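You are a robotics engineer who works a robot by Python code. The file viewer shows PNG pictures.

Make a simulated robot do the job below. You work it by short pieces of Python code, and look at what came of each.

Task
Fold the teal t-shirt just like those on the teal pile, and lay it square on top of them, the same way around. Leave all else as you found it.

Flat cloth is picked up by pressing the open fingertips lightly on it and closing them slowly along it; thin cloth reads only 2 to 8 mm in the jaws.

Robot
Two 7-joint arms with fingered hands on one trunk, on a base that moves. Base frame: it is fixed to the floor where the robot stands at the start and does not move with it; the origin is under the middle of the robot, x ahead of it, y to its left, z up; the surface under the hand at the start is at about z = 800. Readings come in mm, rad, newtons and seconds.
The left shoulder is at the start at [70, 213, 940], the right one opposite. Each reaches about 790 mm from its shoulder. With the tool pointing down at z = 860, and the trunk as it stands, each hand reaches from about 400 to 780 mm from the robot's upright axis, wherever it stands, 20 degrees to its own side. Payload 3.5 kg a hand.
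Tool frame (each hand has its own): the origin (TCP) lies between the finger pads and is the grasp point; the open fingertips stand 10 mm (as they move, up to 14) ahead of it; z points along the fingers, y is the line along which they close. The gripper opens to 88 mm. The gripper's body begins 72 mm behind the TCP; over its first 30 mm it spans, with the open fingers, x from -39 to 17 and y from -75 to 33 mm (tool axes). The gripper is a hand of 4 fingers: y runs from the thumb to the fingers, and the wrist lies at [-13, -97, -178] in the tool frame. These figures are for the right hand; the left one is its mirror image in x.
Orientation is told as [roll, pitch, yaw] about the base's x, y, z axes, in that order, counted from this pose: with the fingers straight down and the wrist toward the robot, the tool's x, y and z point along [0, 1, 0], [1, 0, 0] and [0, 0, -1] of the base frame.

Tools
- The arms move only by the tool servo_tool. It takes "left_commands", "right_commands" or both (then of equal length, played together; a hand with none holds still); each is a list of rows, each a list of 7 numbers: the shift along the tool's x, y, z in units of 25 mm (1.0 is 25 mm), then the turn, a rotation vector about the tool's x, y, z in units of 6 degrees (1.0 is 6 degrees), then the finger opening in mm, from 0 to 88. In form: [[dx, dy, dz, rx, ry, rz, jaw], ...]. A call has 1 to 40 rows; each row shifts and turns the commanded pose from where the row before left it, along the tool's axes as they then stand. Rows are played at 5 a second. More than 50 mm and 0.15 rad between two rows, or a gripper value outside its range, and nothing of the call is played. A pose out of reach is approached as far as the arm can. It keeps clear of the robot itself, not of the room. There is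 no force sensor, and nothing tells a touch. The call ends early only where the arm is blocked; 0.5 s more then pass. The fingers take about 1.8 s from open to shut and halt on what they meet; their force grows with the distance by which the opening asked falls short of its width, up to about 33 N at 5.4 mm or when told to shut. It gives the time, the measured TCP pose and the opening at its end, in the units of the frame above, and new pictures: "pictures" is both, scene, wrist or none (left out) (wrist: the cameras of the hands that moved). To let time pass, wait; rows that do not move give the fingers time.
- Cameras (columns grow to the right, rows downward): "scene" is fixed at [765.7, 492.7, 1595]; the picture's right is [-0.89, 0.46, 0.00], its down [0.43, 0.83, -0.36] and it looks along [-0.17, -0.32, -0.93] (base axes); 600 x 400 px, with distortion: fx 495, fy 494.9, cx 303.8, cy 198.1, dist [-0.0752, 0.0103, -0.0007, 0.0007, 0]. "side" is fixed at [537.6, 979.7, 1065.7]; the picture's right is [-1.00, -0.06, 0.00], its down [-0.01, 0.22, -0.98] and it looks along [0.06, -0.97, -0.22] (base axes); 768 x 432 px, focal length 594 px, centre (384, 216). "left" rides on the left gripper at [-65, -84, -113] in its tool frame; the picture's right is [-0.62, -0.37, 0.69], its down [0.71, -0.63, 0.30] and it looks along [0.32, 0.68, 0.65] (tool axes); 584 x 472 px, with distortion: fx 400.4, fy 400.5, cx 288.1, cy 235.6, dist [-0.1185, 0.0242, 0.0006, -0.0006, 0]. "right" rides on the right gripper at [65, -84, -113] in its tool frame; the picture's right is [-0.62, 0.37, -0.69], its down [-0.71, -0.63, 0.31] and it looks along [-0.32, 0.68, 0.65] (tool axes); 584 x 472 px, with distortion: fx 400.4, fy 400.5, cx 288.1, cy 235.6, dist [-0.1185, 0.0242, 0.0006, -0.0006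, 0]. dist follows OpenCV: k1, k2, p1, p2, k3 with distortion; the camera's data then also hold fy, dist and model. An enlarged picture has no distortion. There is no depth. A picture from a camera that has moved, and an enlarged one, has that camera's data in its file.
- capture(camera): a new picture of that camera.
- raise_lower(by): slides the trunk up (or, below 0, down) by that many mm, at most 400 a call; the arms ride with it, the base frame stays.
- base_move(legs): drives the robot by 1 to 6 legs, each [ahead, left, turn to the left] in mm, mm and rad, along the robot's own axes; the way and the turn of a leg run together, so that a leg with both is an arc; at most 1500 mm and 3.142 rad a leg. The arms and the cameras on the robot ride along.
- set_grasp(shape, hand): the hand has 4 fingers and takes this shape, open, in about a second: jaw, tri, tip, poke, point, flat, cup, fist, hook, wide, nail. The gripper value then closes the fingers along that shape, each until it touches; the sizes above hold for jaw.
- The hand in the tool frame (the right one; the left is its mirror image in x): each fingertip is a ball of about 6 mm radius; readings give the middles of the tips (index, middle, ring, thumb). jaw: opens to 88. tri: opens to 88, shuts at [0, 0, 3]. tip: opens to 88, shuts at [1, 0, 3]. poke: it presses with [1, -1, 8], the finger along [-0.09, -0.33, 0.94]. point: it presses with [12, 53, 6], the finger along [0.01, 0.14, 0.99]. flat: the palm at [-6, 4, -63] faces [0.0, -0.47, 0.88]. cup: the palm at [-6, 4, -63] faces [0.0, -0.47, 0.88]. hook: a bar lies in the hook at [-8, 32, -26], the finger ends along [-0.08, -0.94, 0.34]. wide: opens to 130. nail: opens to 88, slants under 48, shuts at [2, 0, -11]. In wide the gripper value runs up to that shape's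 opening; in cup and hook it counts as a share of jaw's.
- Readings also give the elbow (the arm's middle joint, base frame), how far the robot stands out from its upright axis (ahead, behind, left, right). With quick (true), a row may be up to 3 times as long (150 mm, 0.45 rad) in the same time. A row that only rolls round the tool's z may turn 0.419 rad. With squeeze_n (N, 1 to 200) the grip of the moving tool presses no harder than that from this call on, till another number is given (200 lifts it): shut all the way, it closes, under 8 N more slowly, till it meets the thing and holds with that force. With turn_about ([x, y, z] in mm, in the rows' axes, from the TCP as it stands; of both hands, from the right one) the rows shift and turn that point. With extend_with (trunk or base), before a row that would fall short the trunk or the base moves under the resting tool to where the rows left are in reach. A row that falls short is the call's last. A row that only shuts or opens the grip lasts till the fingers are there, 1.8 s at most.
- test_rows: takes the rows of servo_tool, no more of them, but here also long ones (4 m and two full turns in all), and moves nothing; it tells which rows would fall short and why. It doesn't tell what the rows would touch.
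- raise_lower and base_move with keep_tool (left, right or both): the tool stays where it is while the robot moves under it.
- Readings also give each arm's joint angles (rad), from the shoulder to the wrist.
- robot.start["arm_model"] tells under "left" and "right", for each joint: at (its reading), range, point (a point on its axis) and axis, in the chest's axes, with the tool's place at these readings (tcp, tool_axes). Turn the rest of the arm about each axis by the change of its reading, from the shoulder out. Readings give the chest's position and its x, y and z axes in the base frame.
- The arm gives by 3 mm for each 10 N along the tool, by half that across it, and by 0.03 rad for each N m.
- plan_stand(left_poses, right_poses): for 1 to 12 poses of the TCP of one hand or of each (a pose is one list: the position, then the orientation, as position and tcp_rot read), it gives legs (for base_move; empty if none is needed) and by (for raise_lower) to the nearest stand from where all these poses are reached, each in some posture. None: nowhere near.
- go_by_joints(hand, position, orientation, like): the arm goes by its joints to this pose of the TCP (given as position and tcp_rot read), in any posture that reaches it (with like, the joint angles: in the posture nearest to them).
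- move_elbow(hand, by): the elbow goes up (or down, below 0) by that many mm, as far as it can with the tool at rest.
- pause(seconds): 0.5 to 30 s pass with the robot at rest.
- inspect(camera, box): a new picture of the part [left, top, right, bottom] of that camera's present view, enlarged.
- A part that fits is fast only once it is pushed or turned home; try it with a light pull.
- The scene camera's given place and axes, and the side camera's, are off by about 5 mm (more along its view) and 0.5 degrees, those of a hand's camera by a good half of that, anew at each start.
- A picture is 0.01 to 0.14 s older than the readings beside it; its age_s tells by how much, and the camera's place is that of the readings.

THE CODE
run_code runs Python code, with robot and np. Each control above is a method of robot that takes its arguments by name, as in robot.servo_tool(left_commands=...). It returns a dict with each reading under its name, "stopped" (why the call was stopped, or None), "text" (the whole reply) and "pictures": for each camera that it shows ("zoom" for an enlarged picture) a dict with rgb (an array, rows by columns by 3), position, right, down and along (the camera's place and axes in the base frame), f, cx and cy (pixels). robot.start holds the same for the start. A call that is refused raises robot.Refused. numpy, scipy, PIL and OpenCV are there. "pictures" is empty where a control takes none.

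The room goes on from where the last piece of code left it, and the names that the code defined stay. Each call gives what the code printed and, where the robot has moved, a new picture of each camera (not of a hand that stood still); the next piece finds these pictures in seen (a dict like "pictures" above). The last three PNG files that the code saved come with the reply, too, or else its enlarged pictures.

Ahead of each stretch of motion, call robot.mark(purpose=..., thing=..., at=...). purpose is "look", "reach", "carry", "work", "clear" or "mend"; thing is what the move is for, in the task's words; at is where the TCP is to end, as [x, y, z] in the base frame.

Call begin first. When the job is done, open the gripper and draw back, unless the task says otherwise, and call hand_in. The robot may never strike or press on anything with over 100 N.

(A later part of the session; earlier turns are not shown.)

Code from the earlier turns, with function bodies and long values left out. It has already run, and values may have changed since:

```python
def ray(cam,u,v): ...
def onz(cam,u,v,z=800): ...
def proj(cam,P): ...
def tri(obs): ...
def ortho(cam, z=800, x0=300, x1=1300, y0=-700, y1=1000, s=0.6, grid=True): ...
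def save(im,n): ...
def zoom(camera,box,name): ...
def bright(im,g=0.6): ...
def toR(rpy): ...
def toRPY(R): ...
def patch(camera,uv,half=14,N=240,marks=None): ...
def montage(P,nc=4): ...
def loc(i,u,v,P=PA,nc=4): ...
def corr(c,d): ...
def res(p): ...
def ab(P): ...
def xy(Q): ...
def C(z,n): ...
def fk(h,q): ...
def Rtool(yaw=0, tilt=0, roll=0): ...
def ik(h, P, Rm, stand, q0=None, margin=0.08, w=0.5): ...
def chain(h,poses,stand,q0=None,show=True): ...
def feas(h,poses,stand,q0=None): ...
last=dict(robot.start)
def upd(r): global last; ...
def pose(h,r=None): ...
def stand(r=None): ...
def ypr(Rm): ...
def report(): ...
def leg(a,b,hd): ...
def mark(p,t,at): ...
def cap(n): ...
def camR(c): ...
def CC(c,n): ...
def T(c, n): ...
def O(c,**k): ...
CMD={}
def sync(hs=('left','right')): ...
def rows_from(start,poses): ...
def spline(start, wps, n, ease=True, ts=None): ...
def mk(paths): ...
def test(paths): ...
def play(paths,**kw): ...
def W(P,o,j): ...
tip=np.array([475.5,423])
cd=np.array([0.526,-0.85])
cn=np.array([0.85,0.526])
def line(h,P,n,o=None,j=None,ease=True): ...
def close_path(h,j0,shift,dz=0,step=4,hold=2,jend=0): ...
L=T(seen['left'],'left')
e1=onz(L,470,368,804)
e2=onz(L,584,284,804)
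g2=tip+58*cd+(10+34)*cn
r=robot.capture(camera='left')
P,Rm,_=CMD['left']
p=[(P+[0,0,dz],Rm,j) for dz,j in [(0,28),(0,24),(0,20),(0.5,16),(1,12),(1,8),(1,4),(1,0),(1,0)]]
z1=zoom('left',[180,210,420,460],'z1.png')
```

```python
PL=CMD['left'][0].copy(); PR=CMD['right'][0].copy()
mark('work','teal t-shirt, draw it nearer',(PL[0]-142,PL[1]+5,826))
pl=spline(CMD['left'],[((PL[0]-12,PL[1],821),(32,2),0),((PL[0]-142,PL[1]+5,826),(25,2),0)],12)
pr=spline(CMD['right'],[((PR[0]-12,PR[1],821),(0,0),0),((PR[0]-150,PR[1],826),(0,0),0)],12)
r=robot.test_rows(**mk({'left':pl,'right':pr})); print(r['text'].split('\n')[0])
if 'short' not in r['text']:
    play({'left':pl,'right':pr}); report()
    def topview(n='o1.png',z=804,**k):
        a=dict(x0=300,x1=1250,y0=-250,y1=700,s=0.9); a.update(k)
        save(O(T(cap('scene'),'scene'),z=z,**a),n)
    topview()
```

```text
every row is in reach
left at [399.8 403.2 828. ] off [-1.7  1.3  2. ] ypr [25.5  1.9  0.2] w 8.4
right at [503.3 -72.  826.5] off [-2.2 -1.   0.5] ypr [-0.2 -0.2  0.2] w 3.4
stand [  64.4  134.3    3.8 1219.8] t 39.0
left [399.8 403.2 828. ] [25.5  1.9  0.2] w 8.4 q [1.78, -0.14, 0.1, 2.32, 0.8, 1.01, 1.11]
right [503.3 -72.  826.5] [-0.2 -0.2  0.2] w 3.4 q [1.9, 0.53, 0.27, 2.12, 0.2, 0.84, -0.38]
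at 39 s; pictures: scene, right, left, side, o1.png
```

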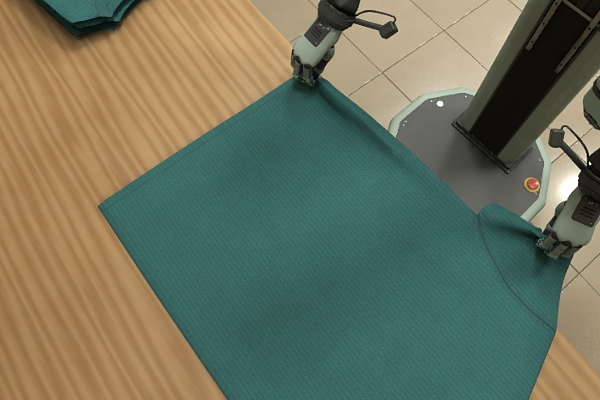

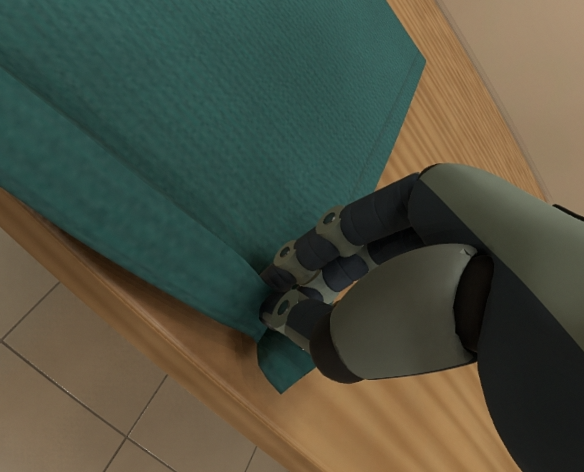

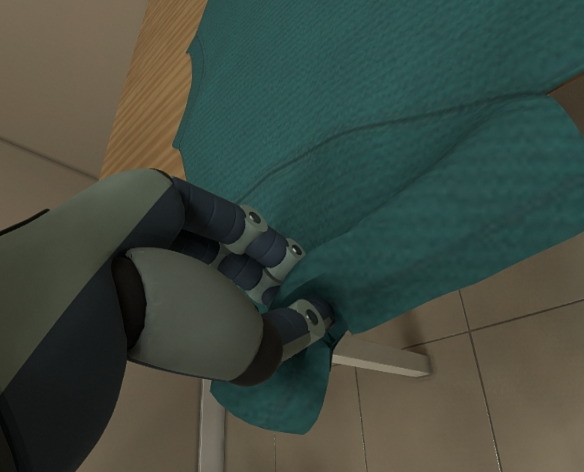

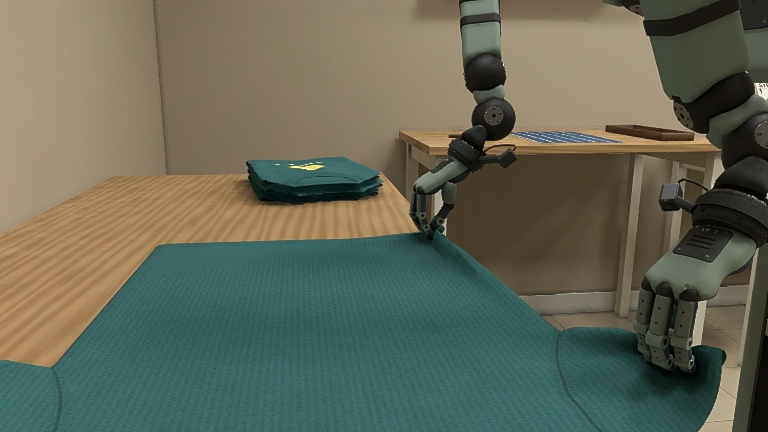

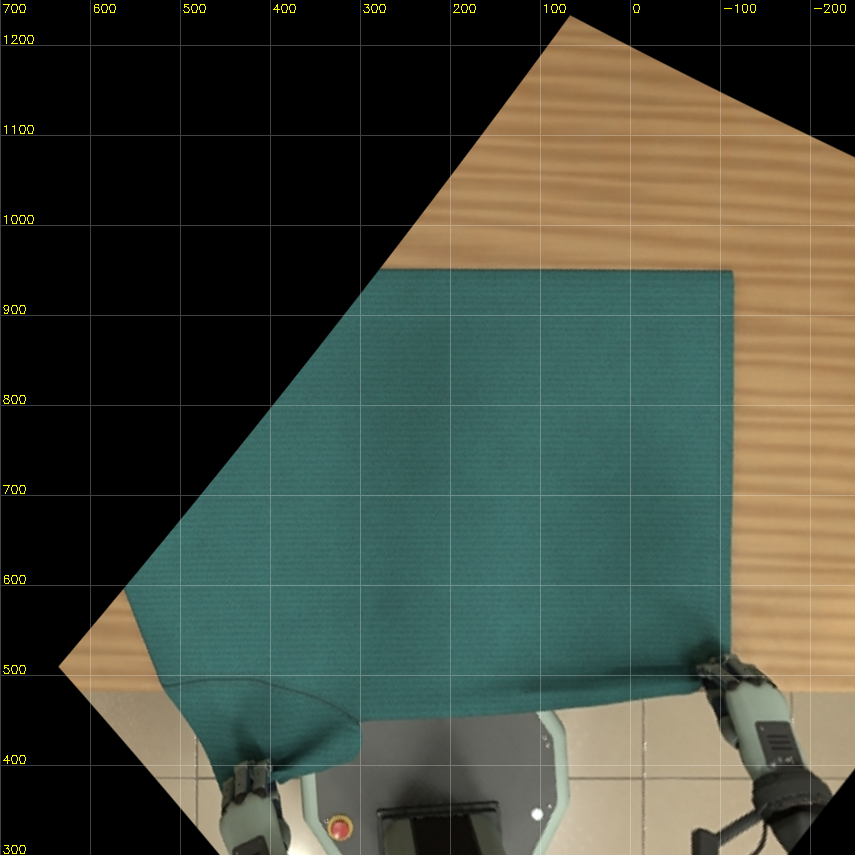

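```python
def arc(h,Pend,hgt,oend,n,omid=None):
    P0,Rm,j=CMD[h]; Pend=np.array(Pend,float); e0=ypr(Rm); e1=np.array(list(oend)+[0]*(3-len(oend)),float)
    g=np.linspace(0,1,501); v=np.clip(np.minimum(g,1-g)/0.2,0,1)*0.7+0.3; s=np.cumsum(v); s=(s-s[0])/(s[-1]-s[0])
    out=[]
    for u in np.interp(np.arange(1,n+1)/n,g,s):
        f=0.75*(1-np.cos(np.pi*u))/2+0.25*u
        out.append((P0+(Pend-P0)*f+[0,0,hgt*np.sin(np.pi*u)],Rtool(*(e0+(e1-e0)*f)),j))
    return out
for tl,yw in [(-12,-28),(-8,-28),(-5,-25)]:
    pl=arc('left',(712,402,842),130,(yw,tl),22); pr=arc('right',(618,-73,840),42,(0,-15),22)
    r=robot.test_rows(**mk({'left':pl+[W((722,402,826),(yw,tl),0)],'right':pr+[W((625,-73,826),(0,-15),0)]})); print(tl,r['text'].split('\n')[0])
    if 'short' not in r['text']: break
```

```text
-12 left hand would fall short: row 23 (row 23: the arm is stretched; short by 8.0 mm and 0.0 rad; the last pose is in reach with the trunk moved by -50.0 mm; with extend_with the robot looks for a place from which the rows are in reach)
-8 every row is in reach
at 39 s; pictures: scene, side
```

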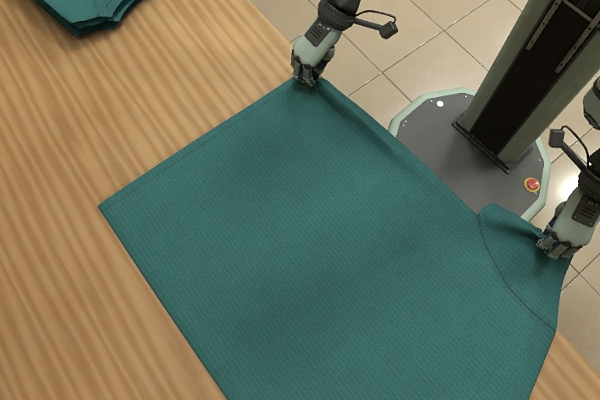

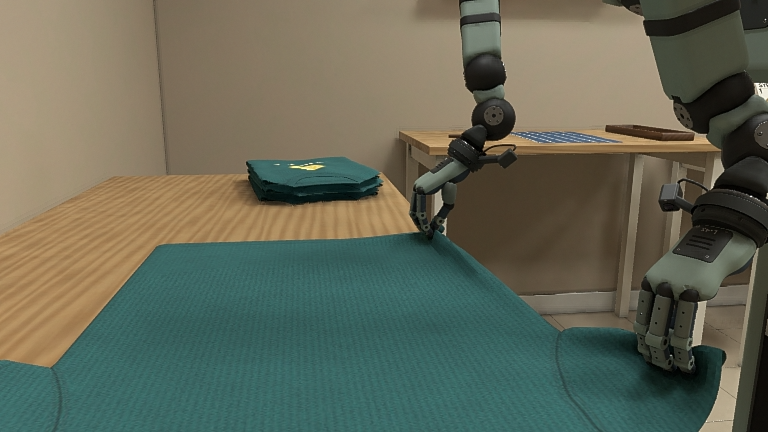

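```python
mark('work','teal t-shirt, fold the near side in',(712,402,842))
play({'left':pl,'right':pr}); report(); topview(z=810)
```

```text
left at [712.4 402.3 843.3] off [0.4 0.3 1.3] ypr [-27.7  -7.9  -0.1] w 8.2
right at [617.3 -74.7 841.2] off [-0.7 -1.7  1.2] ypr [ -0.  -14.8   0.1] w 3.3
stand [  66.6  133.9    3.8 1218.2] t 44.9
left [712.4 402.3 843.3] [-27.7  -7.9  -0.1] w 8.2 q [1.58, 0.19, 0.13, 0.7, -0.24, -0.5, -0.61]
right [617.3 -74.7 841.2] [ -0.  -14.8   0.1] w 3.3 q [1.9, 0.39, 0.37, 1.56, 0.37, 0.05, -0.33]
at 45 s; pictures: scene, right, left, side, o1.png
```

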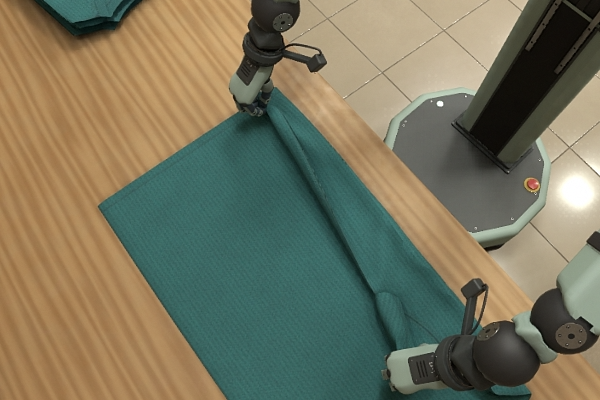

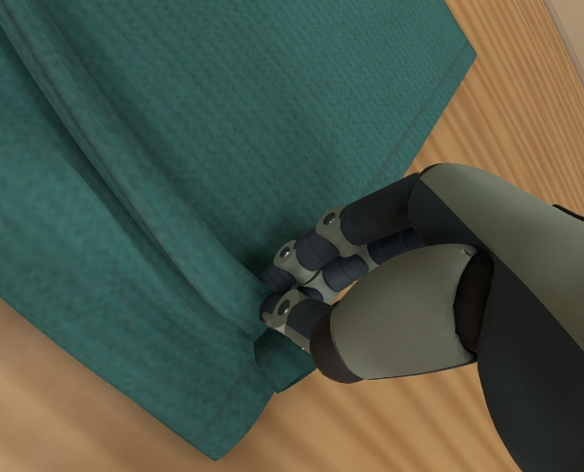

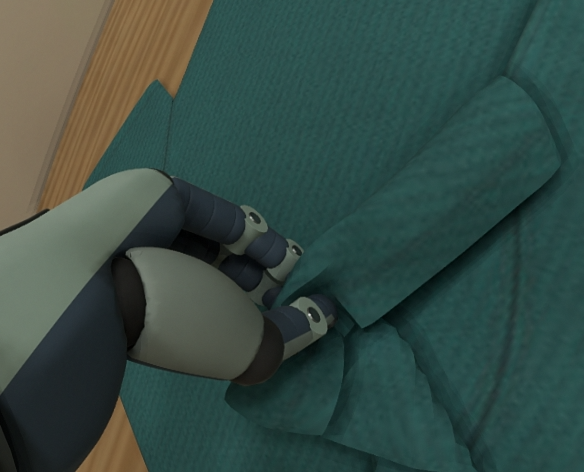

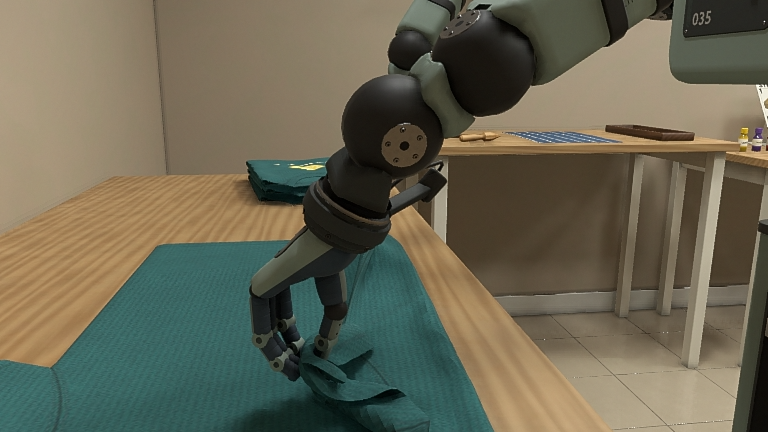

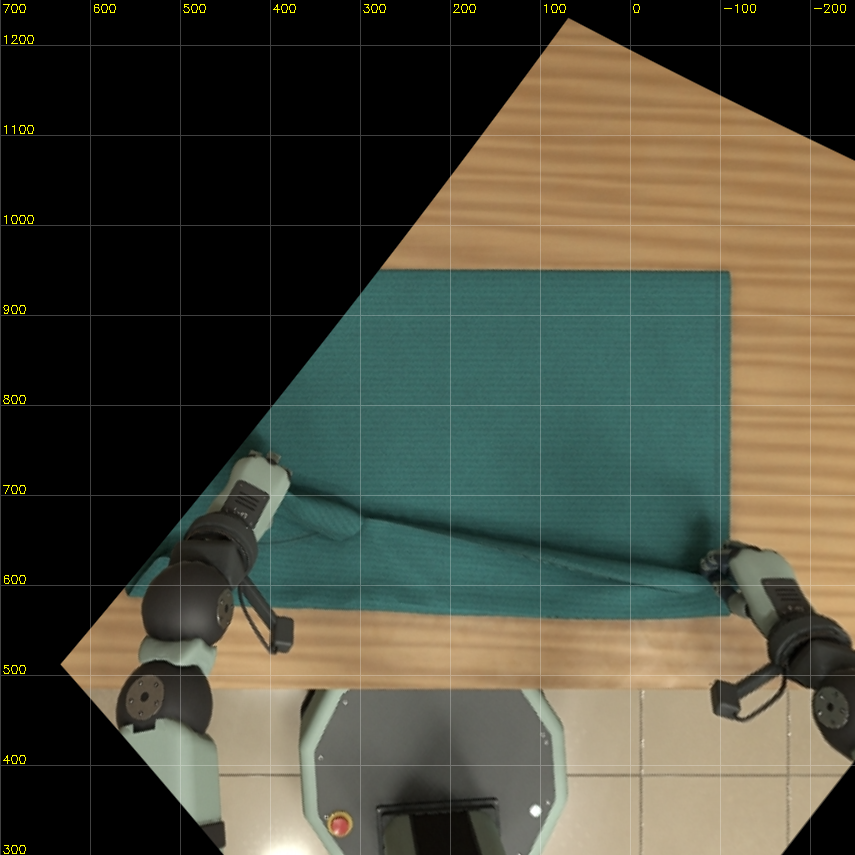

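```python
pl=line('left',(696,402,826),5,(-28,-12)); pr=line('right',(621,-74,826),5,(0,-20))
mark('work','teal t-shirt, fold the near side in',(696,402,826))
play({'left':pl,'right':pr}); topview(z=808,x0=480,x1=1000,y0=-160,y1=640,s=1.3)
```

```text
left at [694.7 402.5 827.1] off [-1.3  0.5  1.1] ypr [-27.6 -12.1   0.2] w 8.2
right at [620.4 -75.6 826.8] off [-0.6 -1.6  0.8] ypr [ -0.3 -20.    0.1] w 3.3
at 46 s; pictures: scene, right, left, side, o1.png
```

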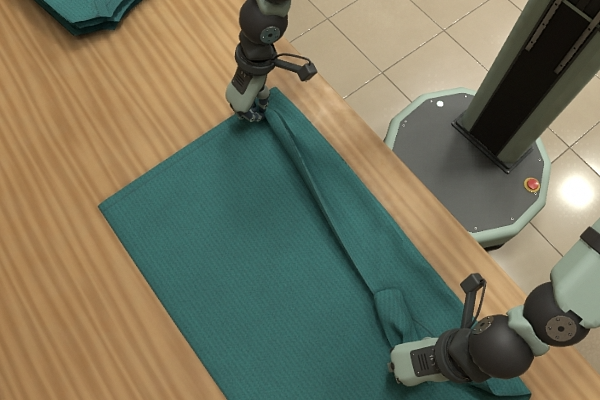

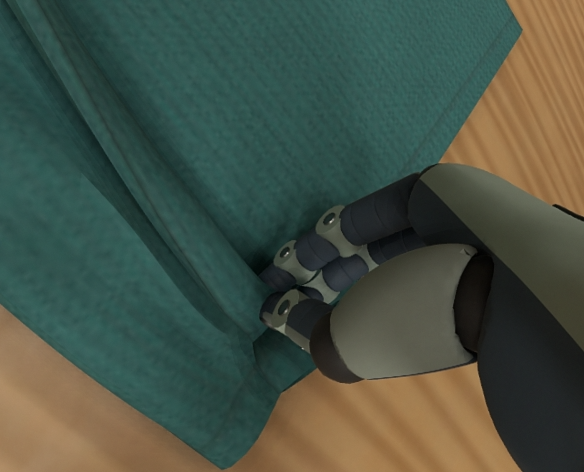

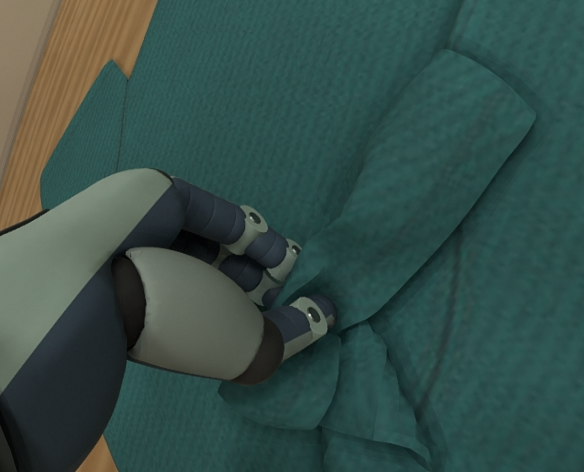

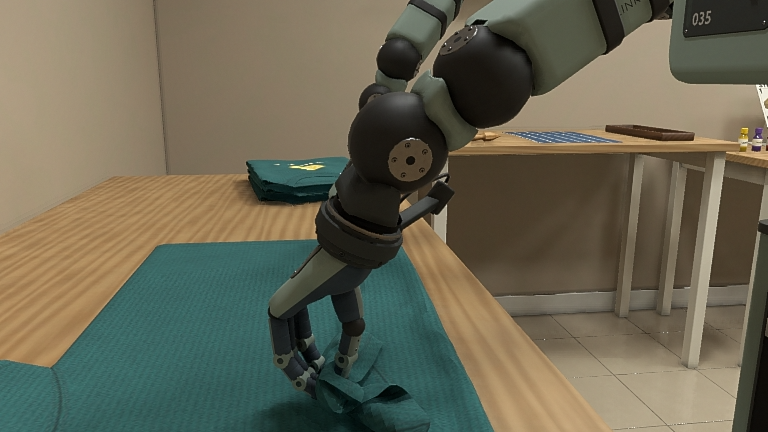

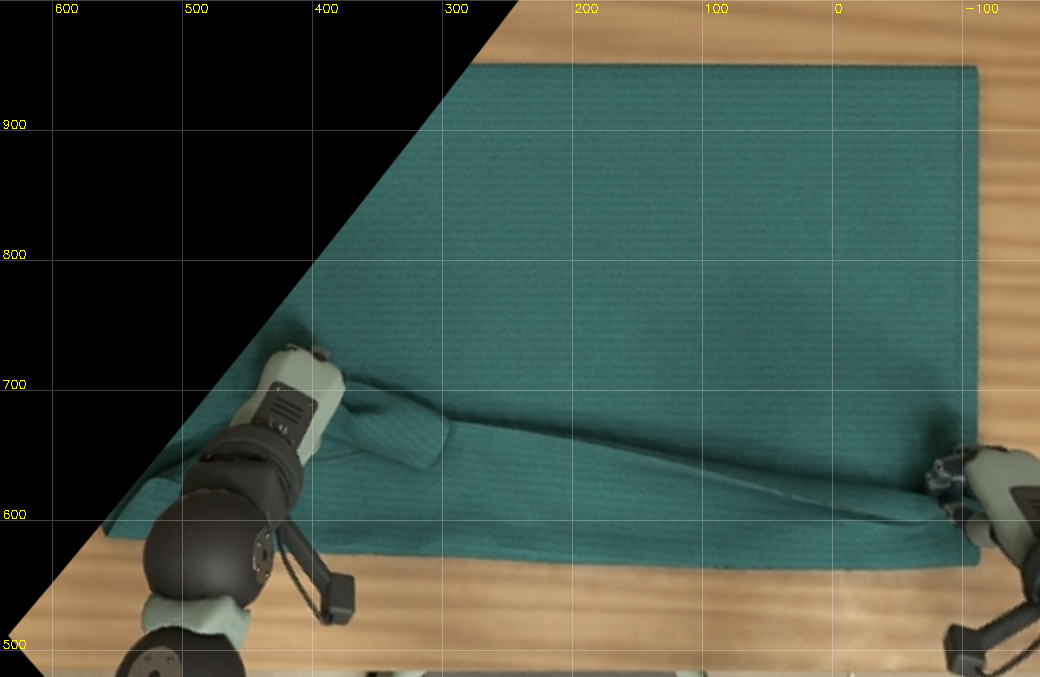

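```python
z1=zoom('side',[270,322,490,432],'z1.png'); save(bright(z1['rgb']),'z1.png')
z2=zoom('scene',[360,270,560,400],'z2.png'); save(bright(z2['rgb']),'z2.png')
z3=zoom('left',[200,250,500,472],'z3.png'); save(bright(z3['rgb']),'z3.png')
```

```text
at 46 s; pictures: z1.png, z2.png, z3.png
```

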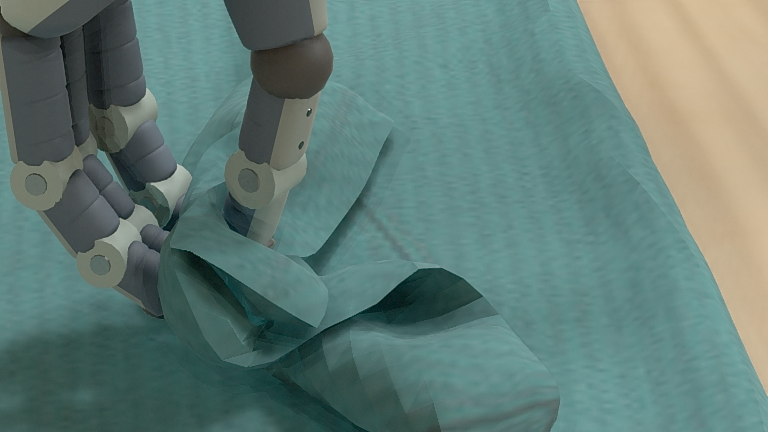

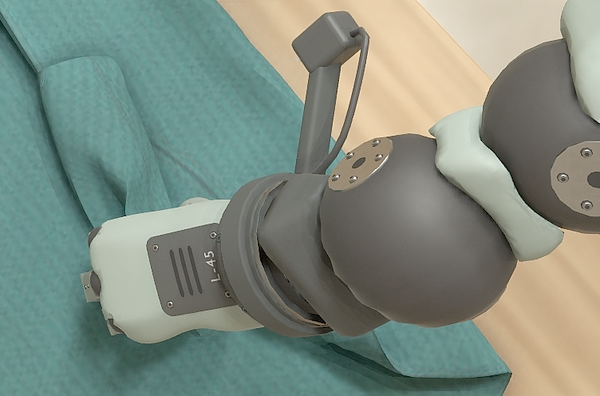

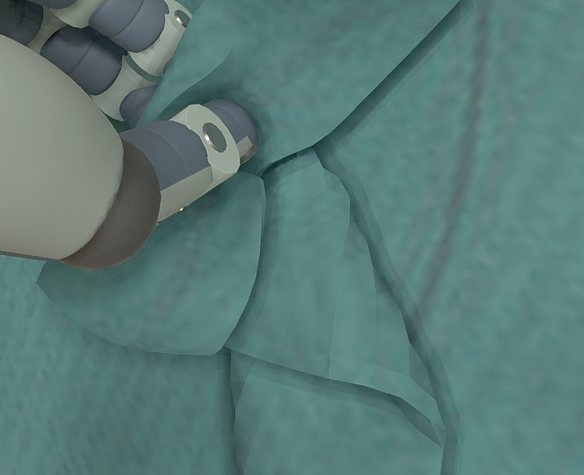

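```python
ts=np.array([0,0.2,0.42,0.58,0.8,1.0])
def two(h,w1,n1,w2,n2):
    a=spline(CMD[h],w1,n1,ts=np.linspace(0,1,len(w1)+1)); b=spline(a[-1],w2,n2,ts=np.linspace(0,1,len(w2)+1)); return a+b
pl=two('left',[((640,402,895),(-15,-8),0),((565,402,935),(0,-4),0),((490,402,915),(10,0),0)],12,[((562,402,908),(0,-4),0),((635,402,872),(-16,-9),0),((692,403,836),(-28,-12),0)],14)
pr=two('right',[((600,-73,850),(0,-14),0),((565,-73,866),(0,-8),0),((538,-72,858),(0,-4),0)],12,[((565,-73,858),(0,-10),0),((592,-74,846),(0,-16),0),((614,-74,832),(0,-20),0)],14)
r=robot.test_rows(**mk({'left':pl,'right':pr})); print(r['text'].split('\n')[0])
if 'short' not in r['text']:
    mark('mend','teal t-shirt, near fold',(692,403,836))
    play({'left':pl,'right':pr}); topview(z=808,x0=480,x1=1000,y0=-160,y1=640,s=1.3)
```

```text
every row is in reach
left at [690.6 403.3 838.3] off [-1.4  0.3  2.3] ypr [-28.  -11.9   0.1] w 8.1
right at [613.1 -76.3 831.7] off [-0.9 -2.3 -0.3] ypr [ -0.3 -20.1  -0.2] w 3.1
at 53 s; pictures: scene, right, left, side, o1.png
```

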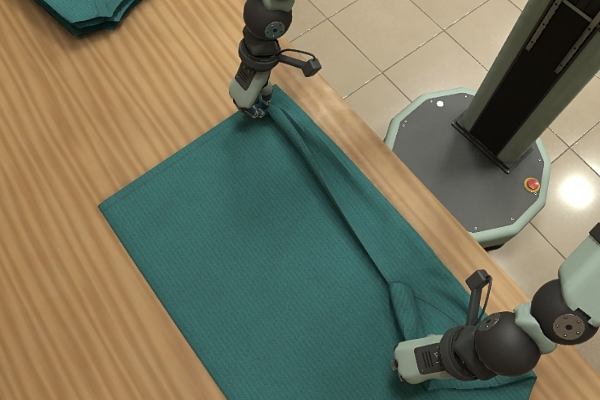

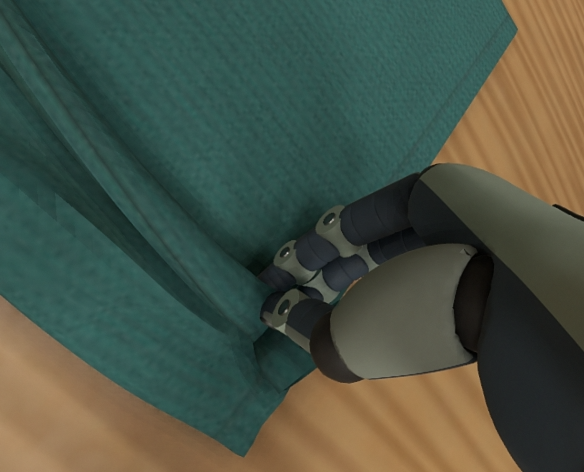

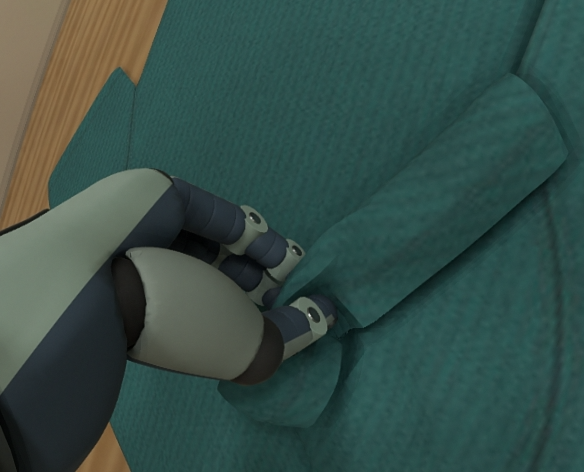

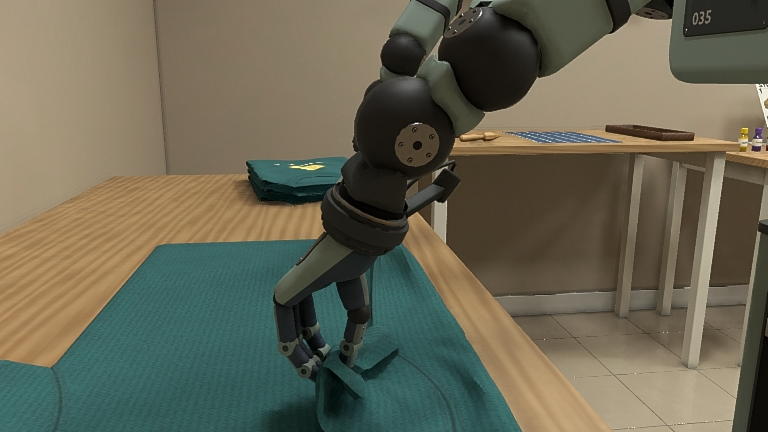

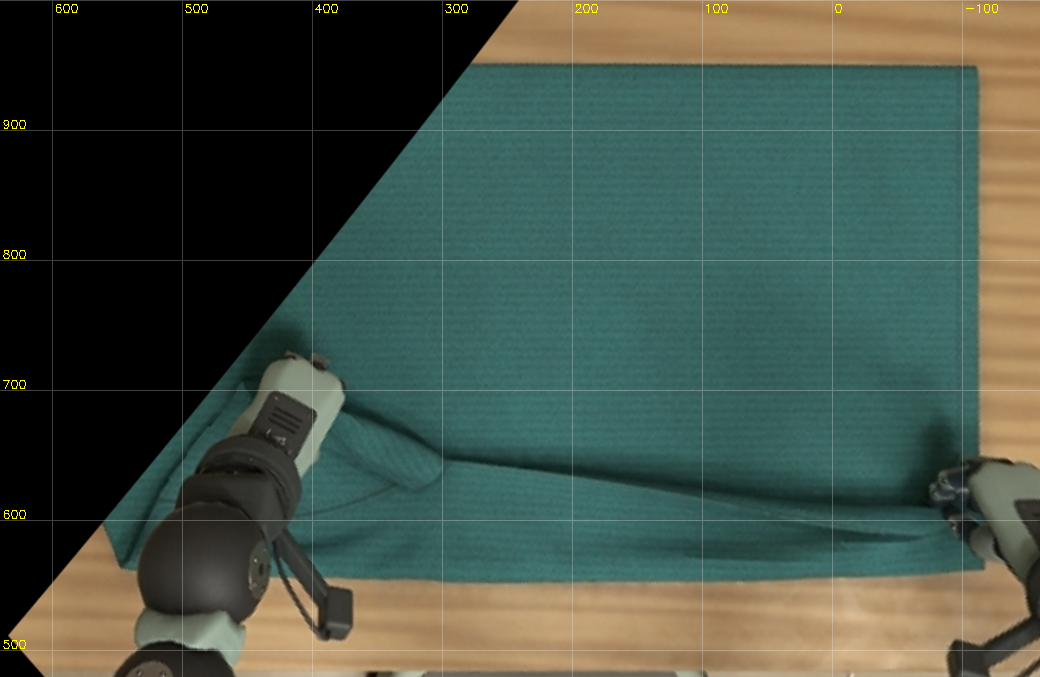

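```python
pl=line('left',(712,404,827),5,(-28,-10)); pr=line('right',(626,-74,825),5,(0,-20))
mark('work','teal t-shirt, fold the near side in',(712,404,827))
play({'left':pl,'right':pr}); topview(z=808,x0=480,x1=1000,y0=-160,y1=640,s=1.3)
z1=zoom('side',[250,302,510,432],'z1.png'); save(bright(z1['rgb']),'z1.png')
```

```text
left at [711.7 404.2 828.8] off [-0.3  0.2  1.8] ypr [-28.   -9.9   0.1] w 8.1
right at [624.7 -74.9 824.6] off [-1.3 -0.9 -0.4] ypr [ -0.3 -20.1  -0.2] w 3.4
at 54 s; pictures: scene, right, left, side, o1.png, z1.png
```

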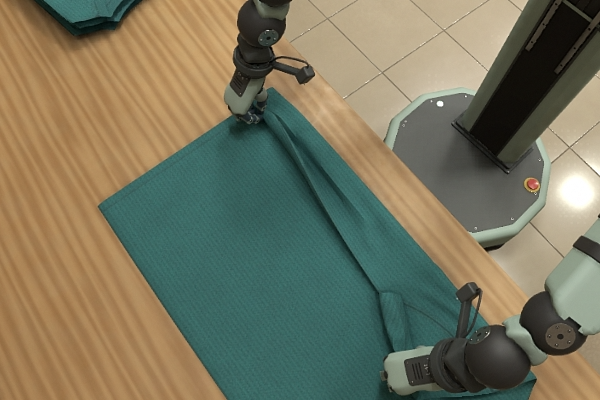

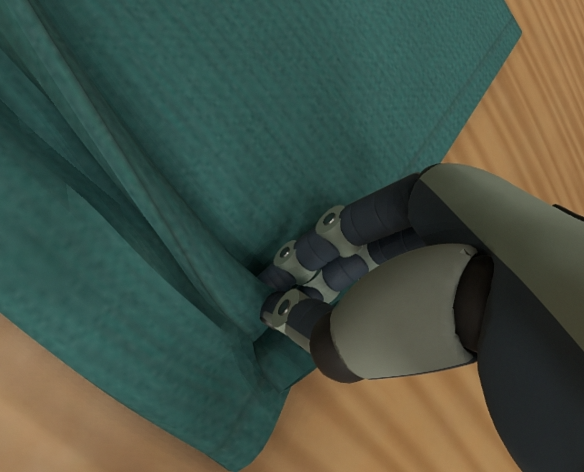

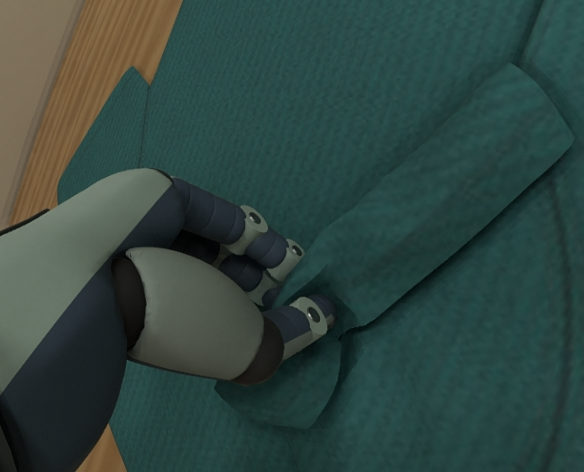

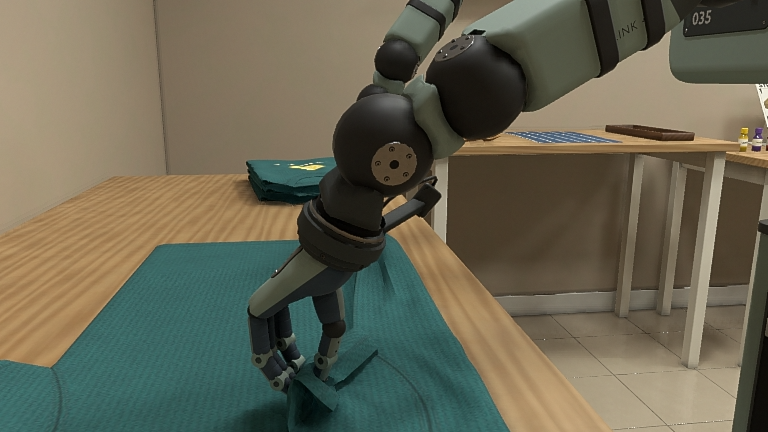

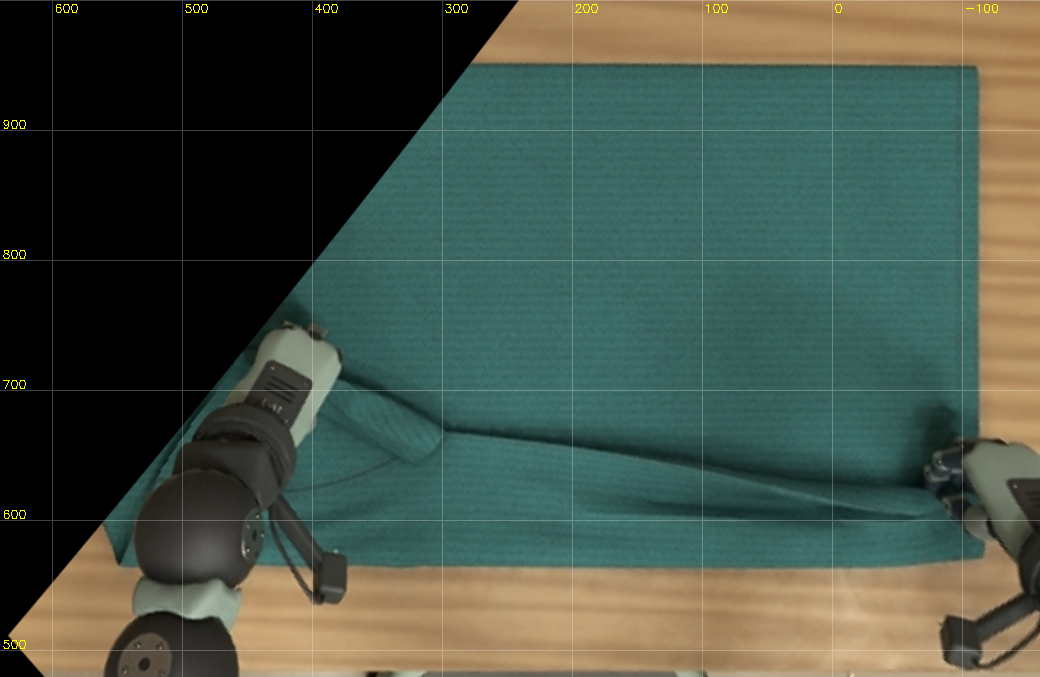

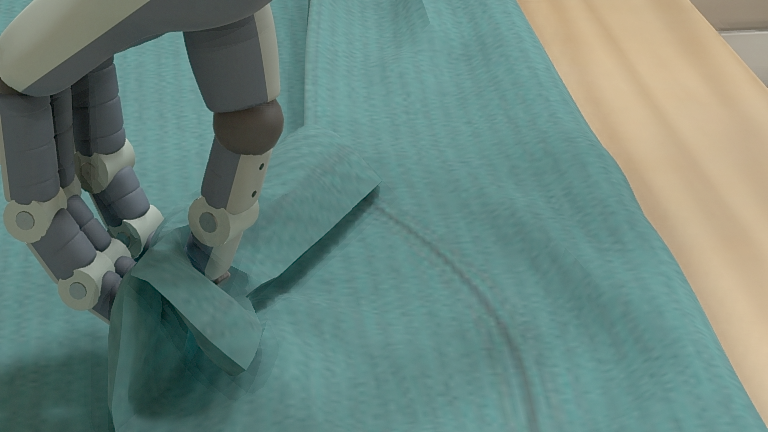

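```python
ul=np.array([np.cos(np.radians(-28)),np.sin(np.radians(-28)),0])
PL=CMD['left'][0]; PR=CMD['right'][0]
pl=[W(PL+ul*d+[0,0,dz],(-28,t),j) for d,dz,t,j in [(0,0,-9,12),(3,0,-7,20),(8,-1,-4,28),(14,-2,-2,36),(20,-3,0,44),(27,-3,2,44),(34,-3,4,44),(40,-3,6,44)]]
pr=[W(PR+[d,0,dz],(0,t),j) for d,dz,t,j in [(0,0,-17,12),(3,0,-13,20),(8,0,-9,28),(14,0,-5,36),(20,0,0,44),(27,0,2,44),(34,0,4,44),(40,0,6,44)]]
r=robot.test_rows(**mk({'left':pl,'right':pr})); print(r['text'].split('\n')[0])
if 'short' not in r['text']:
    mark('clear','teal t-shirt, near flap',pl[-1][0])
    play({'left':pl,'right':pr}); topview(z=808,x0=480,x1=1000,y0=-160,y1=640,s=1.3)
    z1=zoom('side',[220,202,540,432],'z1.png'); save(bright(z1['rgb']),'z1.png')
    print(last['left_fingertips'], last['right_fingertips'])
```

```text
every row is in reach
left at [747.5 387.  824.2] off [0.1 1.8 0.2] ypr [-28.    5.8  -0. ] w 42.2
right at [664.8 -76.3 825.7] off [-1.2 -2.3  0.7] ypr [-0.   6.  -0.1] w 43.4
[[-5.5, 28.3, 3.6], [9.2, 27.7, 3.9], [23.1, 27.7, 0.0], [0.1, -28.3, 2.5]] [[5.0, 28.4, 3.1], [-9.2, 27.9, 2.9], [-23.3, 27.8, 0.6], [-0.7, -29.4, 1.7]]
at 57 s; pictures: scene, right, left, side, o1.png, z1.png
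```

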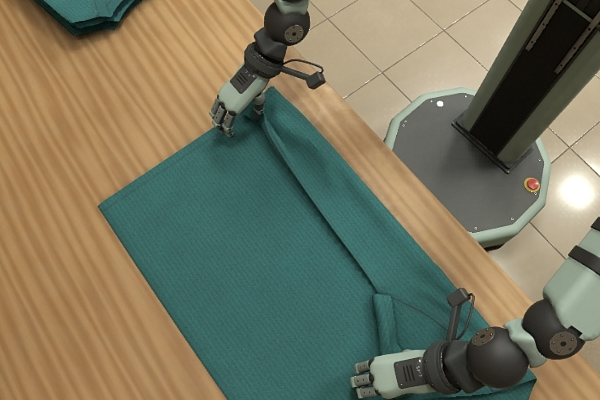

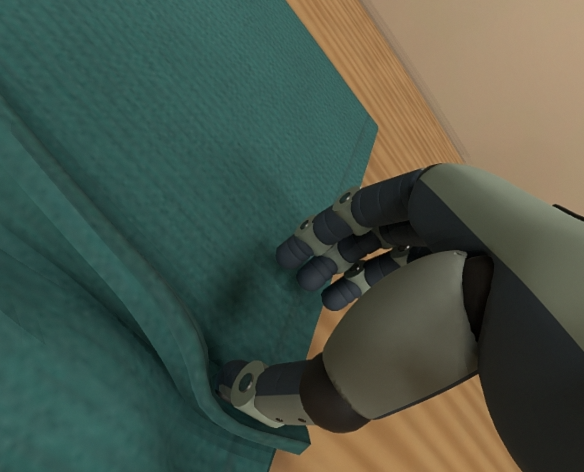

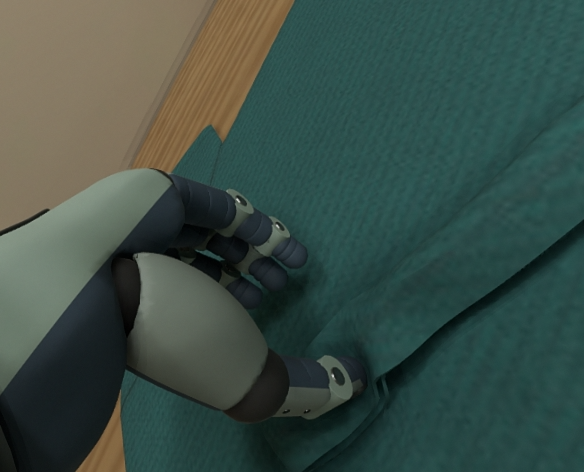

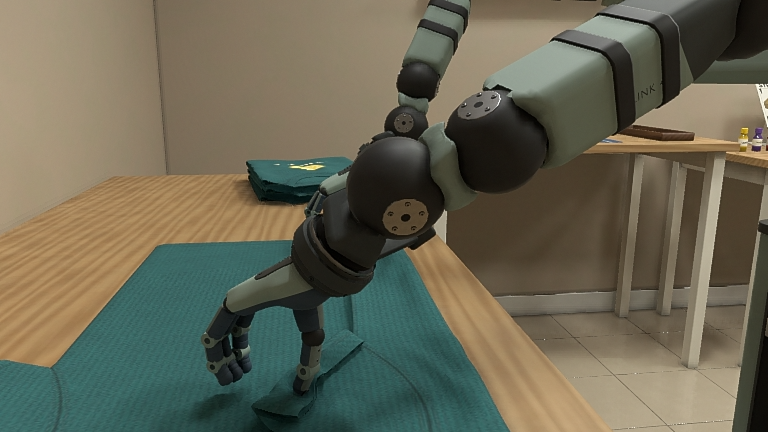

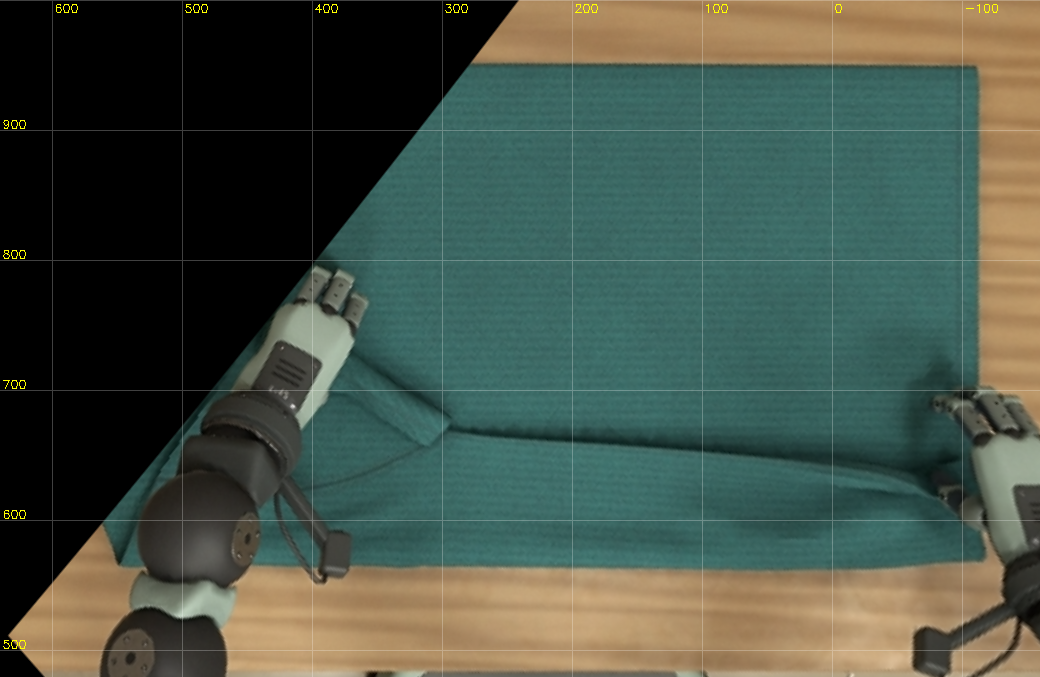

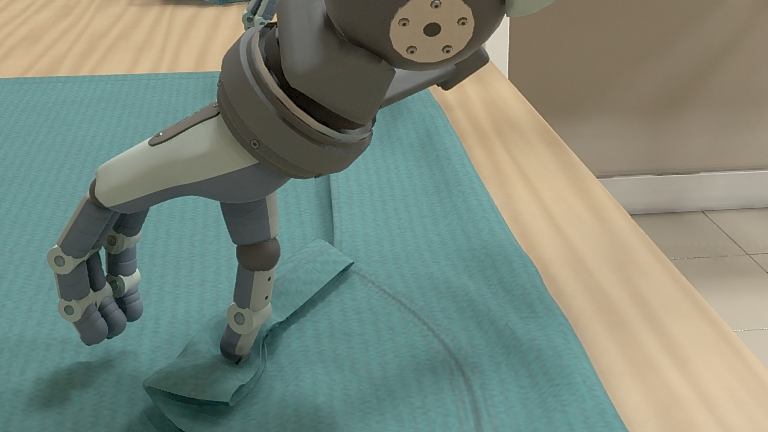

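```python
def by_tip(Ptip,o,j,tipv):
    Rm=Rtool(*o); return (np.array(Ptip,float)-Rm@np.array(tipv,float),Rm,j)
tv=(0,-28.3,2.5)
TL=CMD['left'][0]+CMD['left'][1]@tv; TR=CMD['right'][0]+CMD['right'][1]@tv; print(TL,TR)
n=8
pl=[by_tip(TL+ul*56*f+[0,0,-1*f],(-28,6+14*f),44,tv) for f in np.arange(1,n+1)/n]
pr=[by_tip(TR+[42*f,0,-2.5*min(1,2*f)],(0,6+8*f),44,tv) for f in np.arange(1,n+1)/n]
r=robot.test_rows(**mk({'left':pl,'right':pr})); print(r['text'].split('\n')[0])
if 'short' not in r['text']:
    mark('work','teal t-shirt, smooth the near flap',pl[-1][0])
    play({'left':pl,'right':pr}); topview(z=808,x0=480,x1=1000,y0=-160,y1=640,s=1.3)
    z1=zoom('side',[150,202,540,432],'z1.png'); save(bright(z1['rgb']),'z1.png')
```

```text
[722.7 398.3 818.6] [638.1 -74.  819.6]
left hand would fall short: row 4, 5, 7, 8 (row 4: the arm is stretched; short by 8.0 mm and 0.035 rad; the last pose is in reach with the trunk moved by -50.0 mm; with extend_with the robot looks for a place from which the rows are in reach)
at 57 s; pictures: scene, side
```

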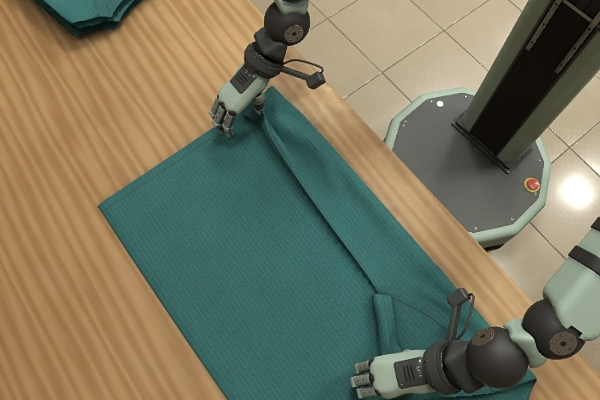

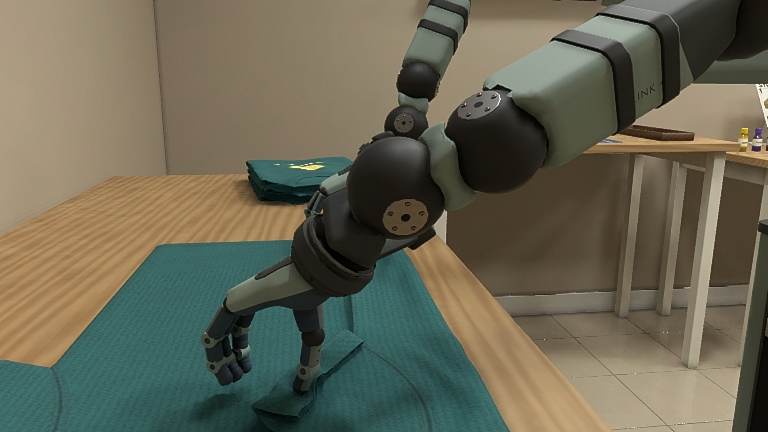

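```python
for y1,t1 in [(-18,26),(-10,32),(0,38)]:
    pl=[by_tip(TL+ul*56*f+[0,0,-1*f],(-28+(y1+28)*f,6+(t1-6)*f),44,tv) for f in np.arange(1,n+1)/n]
    r=robot.test_rows(**mk({'left':pl,'right':pr})); print(r['text'].split('\n')[0])
    if 'short' not in r['text']: break
if 'short' not in r['text']:
    mark('work','teal t-shirt, smooth the near flap',pl[-1][0])
    play({'left':pl,'right':pr}); topview(z=808,x0=480,x1=1000,y0=-160,y1=640,s=1.3)
    z1=zoom('side',[150,202,540,432],'z1.png'); save(bright(z1['rgb']),'z1.png')
```

```text
every row is in reach
left at [795.1 365.3 833.1] off [-0.2  0.8  0.9] ypr [-18.   25.9   0.1] w 42.2
right at [706.1 -75.5 826. ] off [-0.8 -1.5 -0.3] ypr [ 0.  13.8 -0.2] w 43.4
at 59 s; pictures: scene, right, left, side, o1.png, z1.png
```

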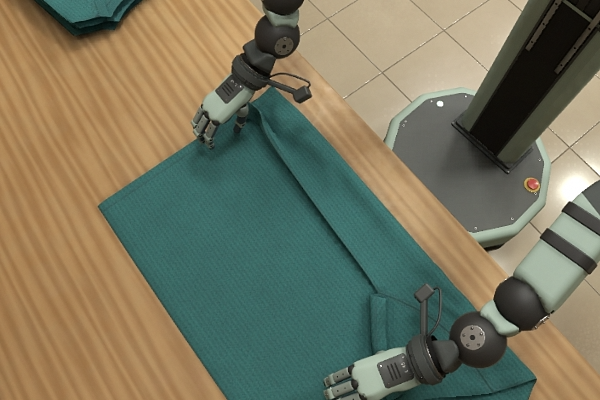

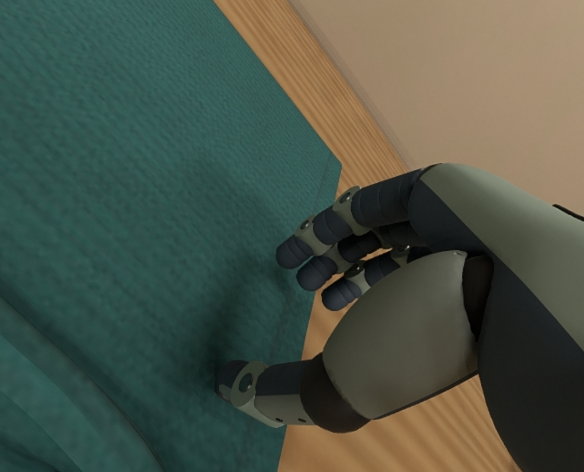

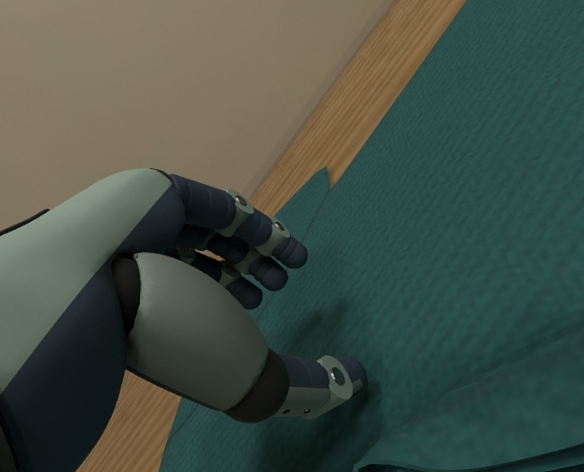

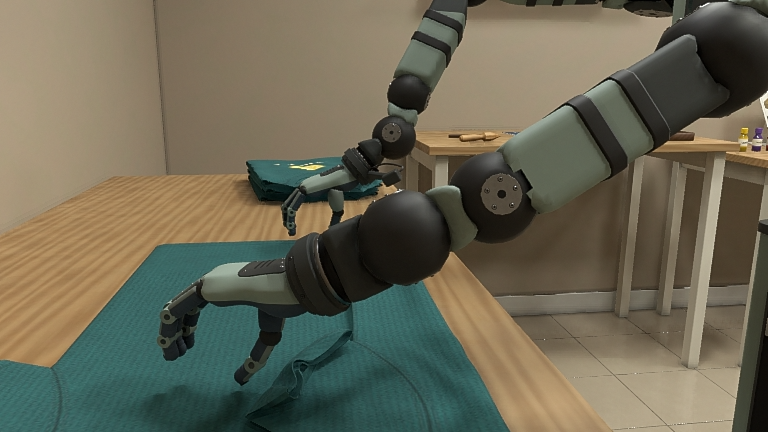

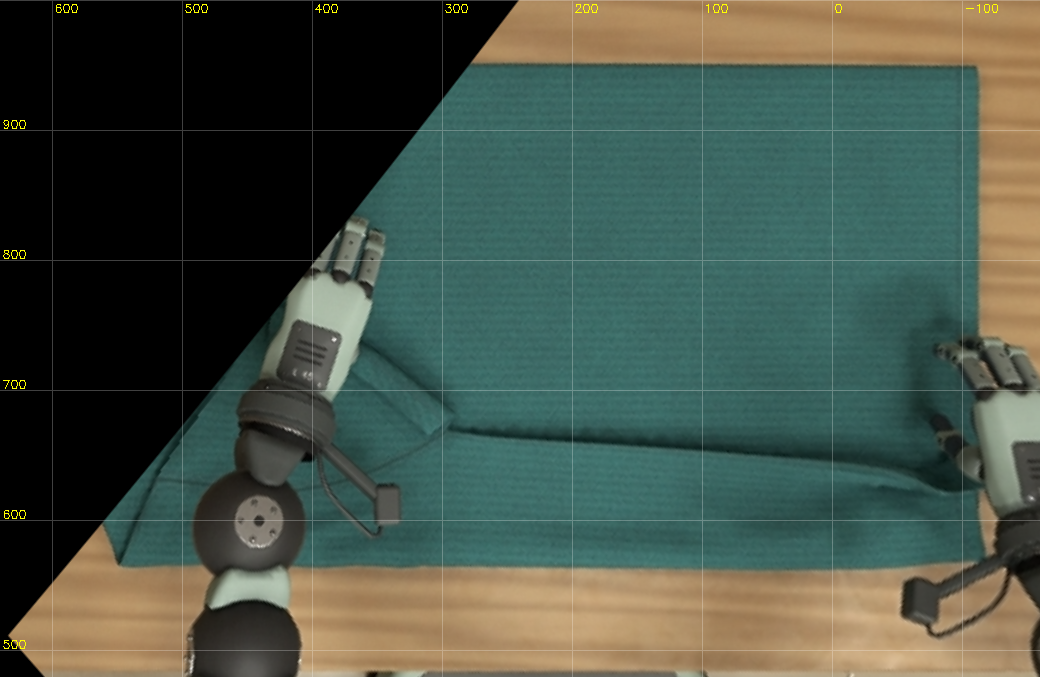

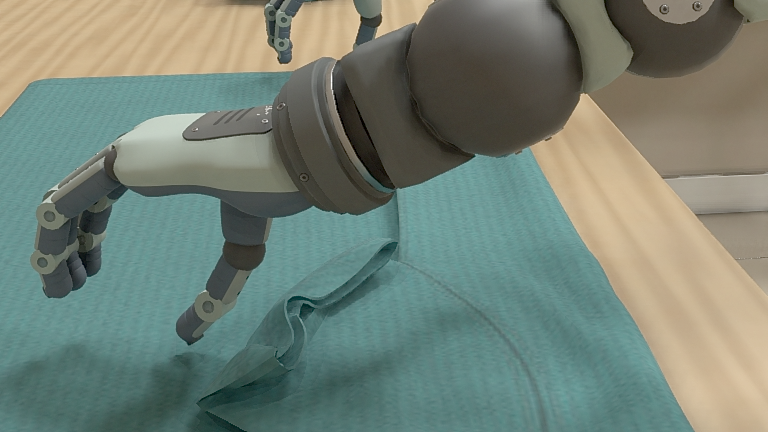

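```python
z1=zoom('scene',[215,75,335,175],'z1.png'); save(bright(z1['rgb']),'z1.png')
z2=zoom('side',[230,320,390,432],'z2.png'); save(bright(z2['rgb']),'z2.png')
z3=zoom('right',[0,280,260,472],'z3.png'); save(bright(z3['rgb']),'z3.png')
```

```text
at 59 s; pictures: z1.png, z2.png, z3.png
```

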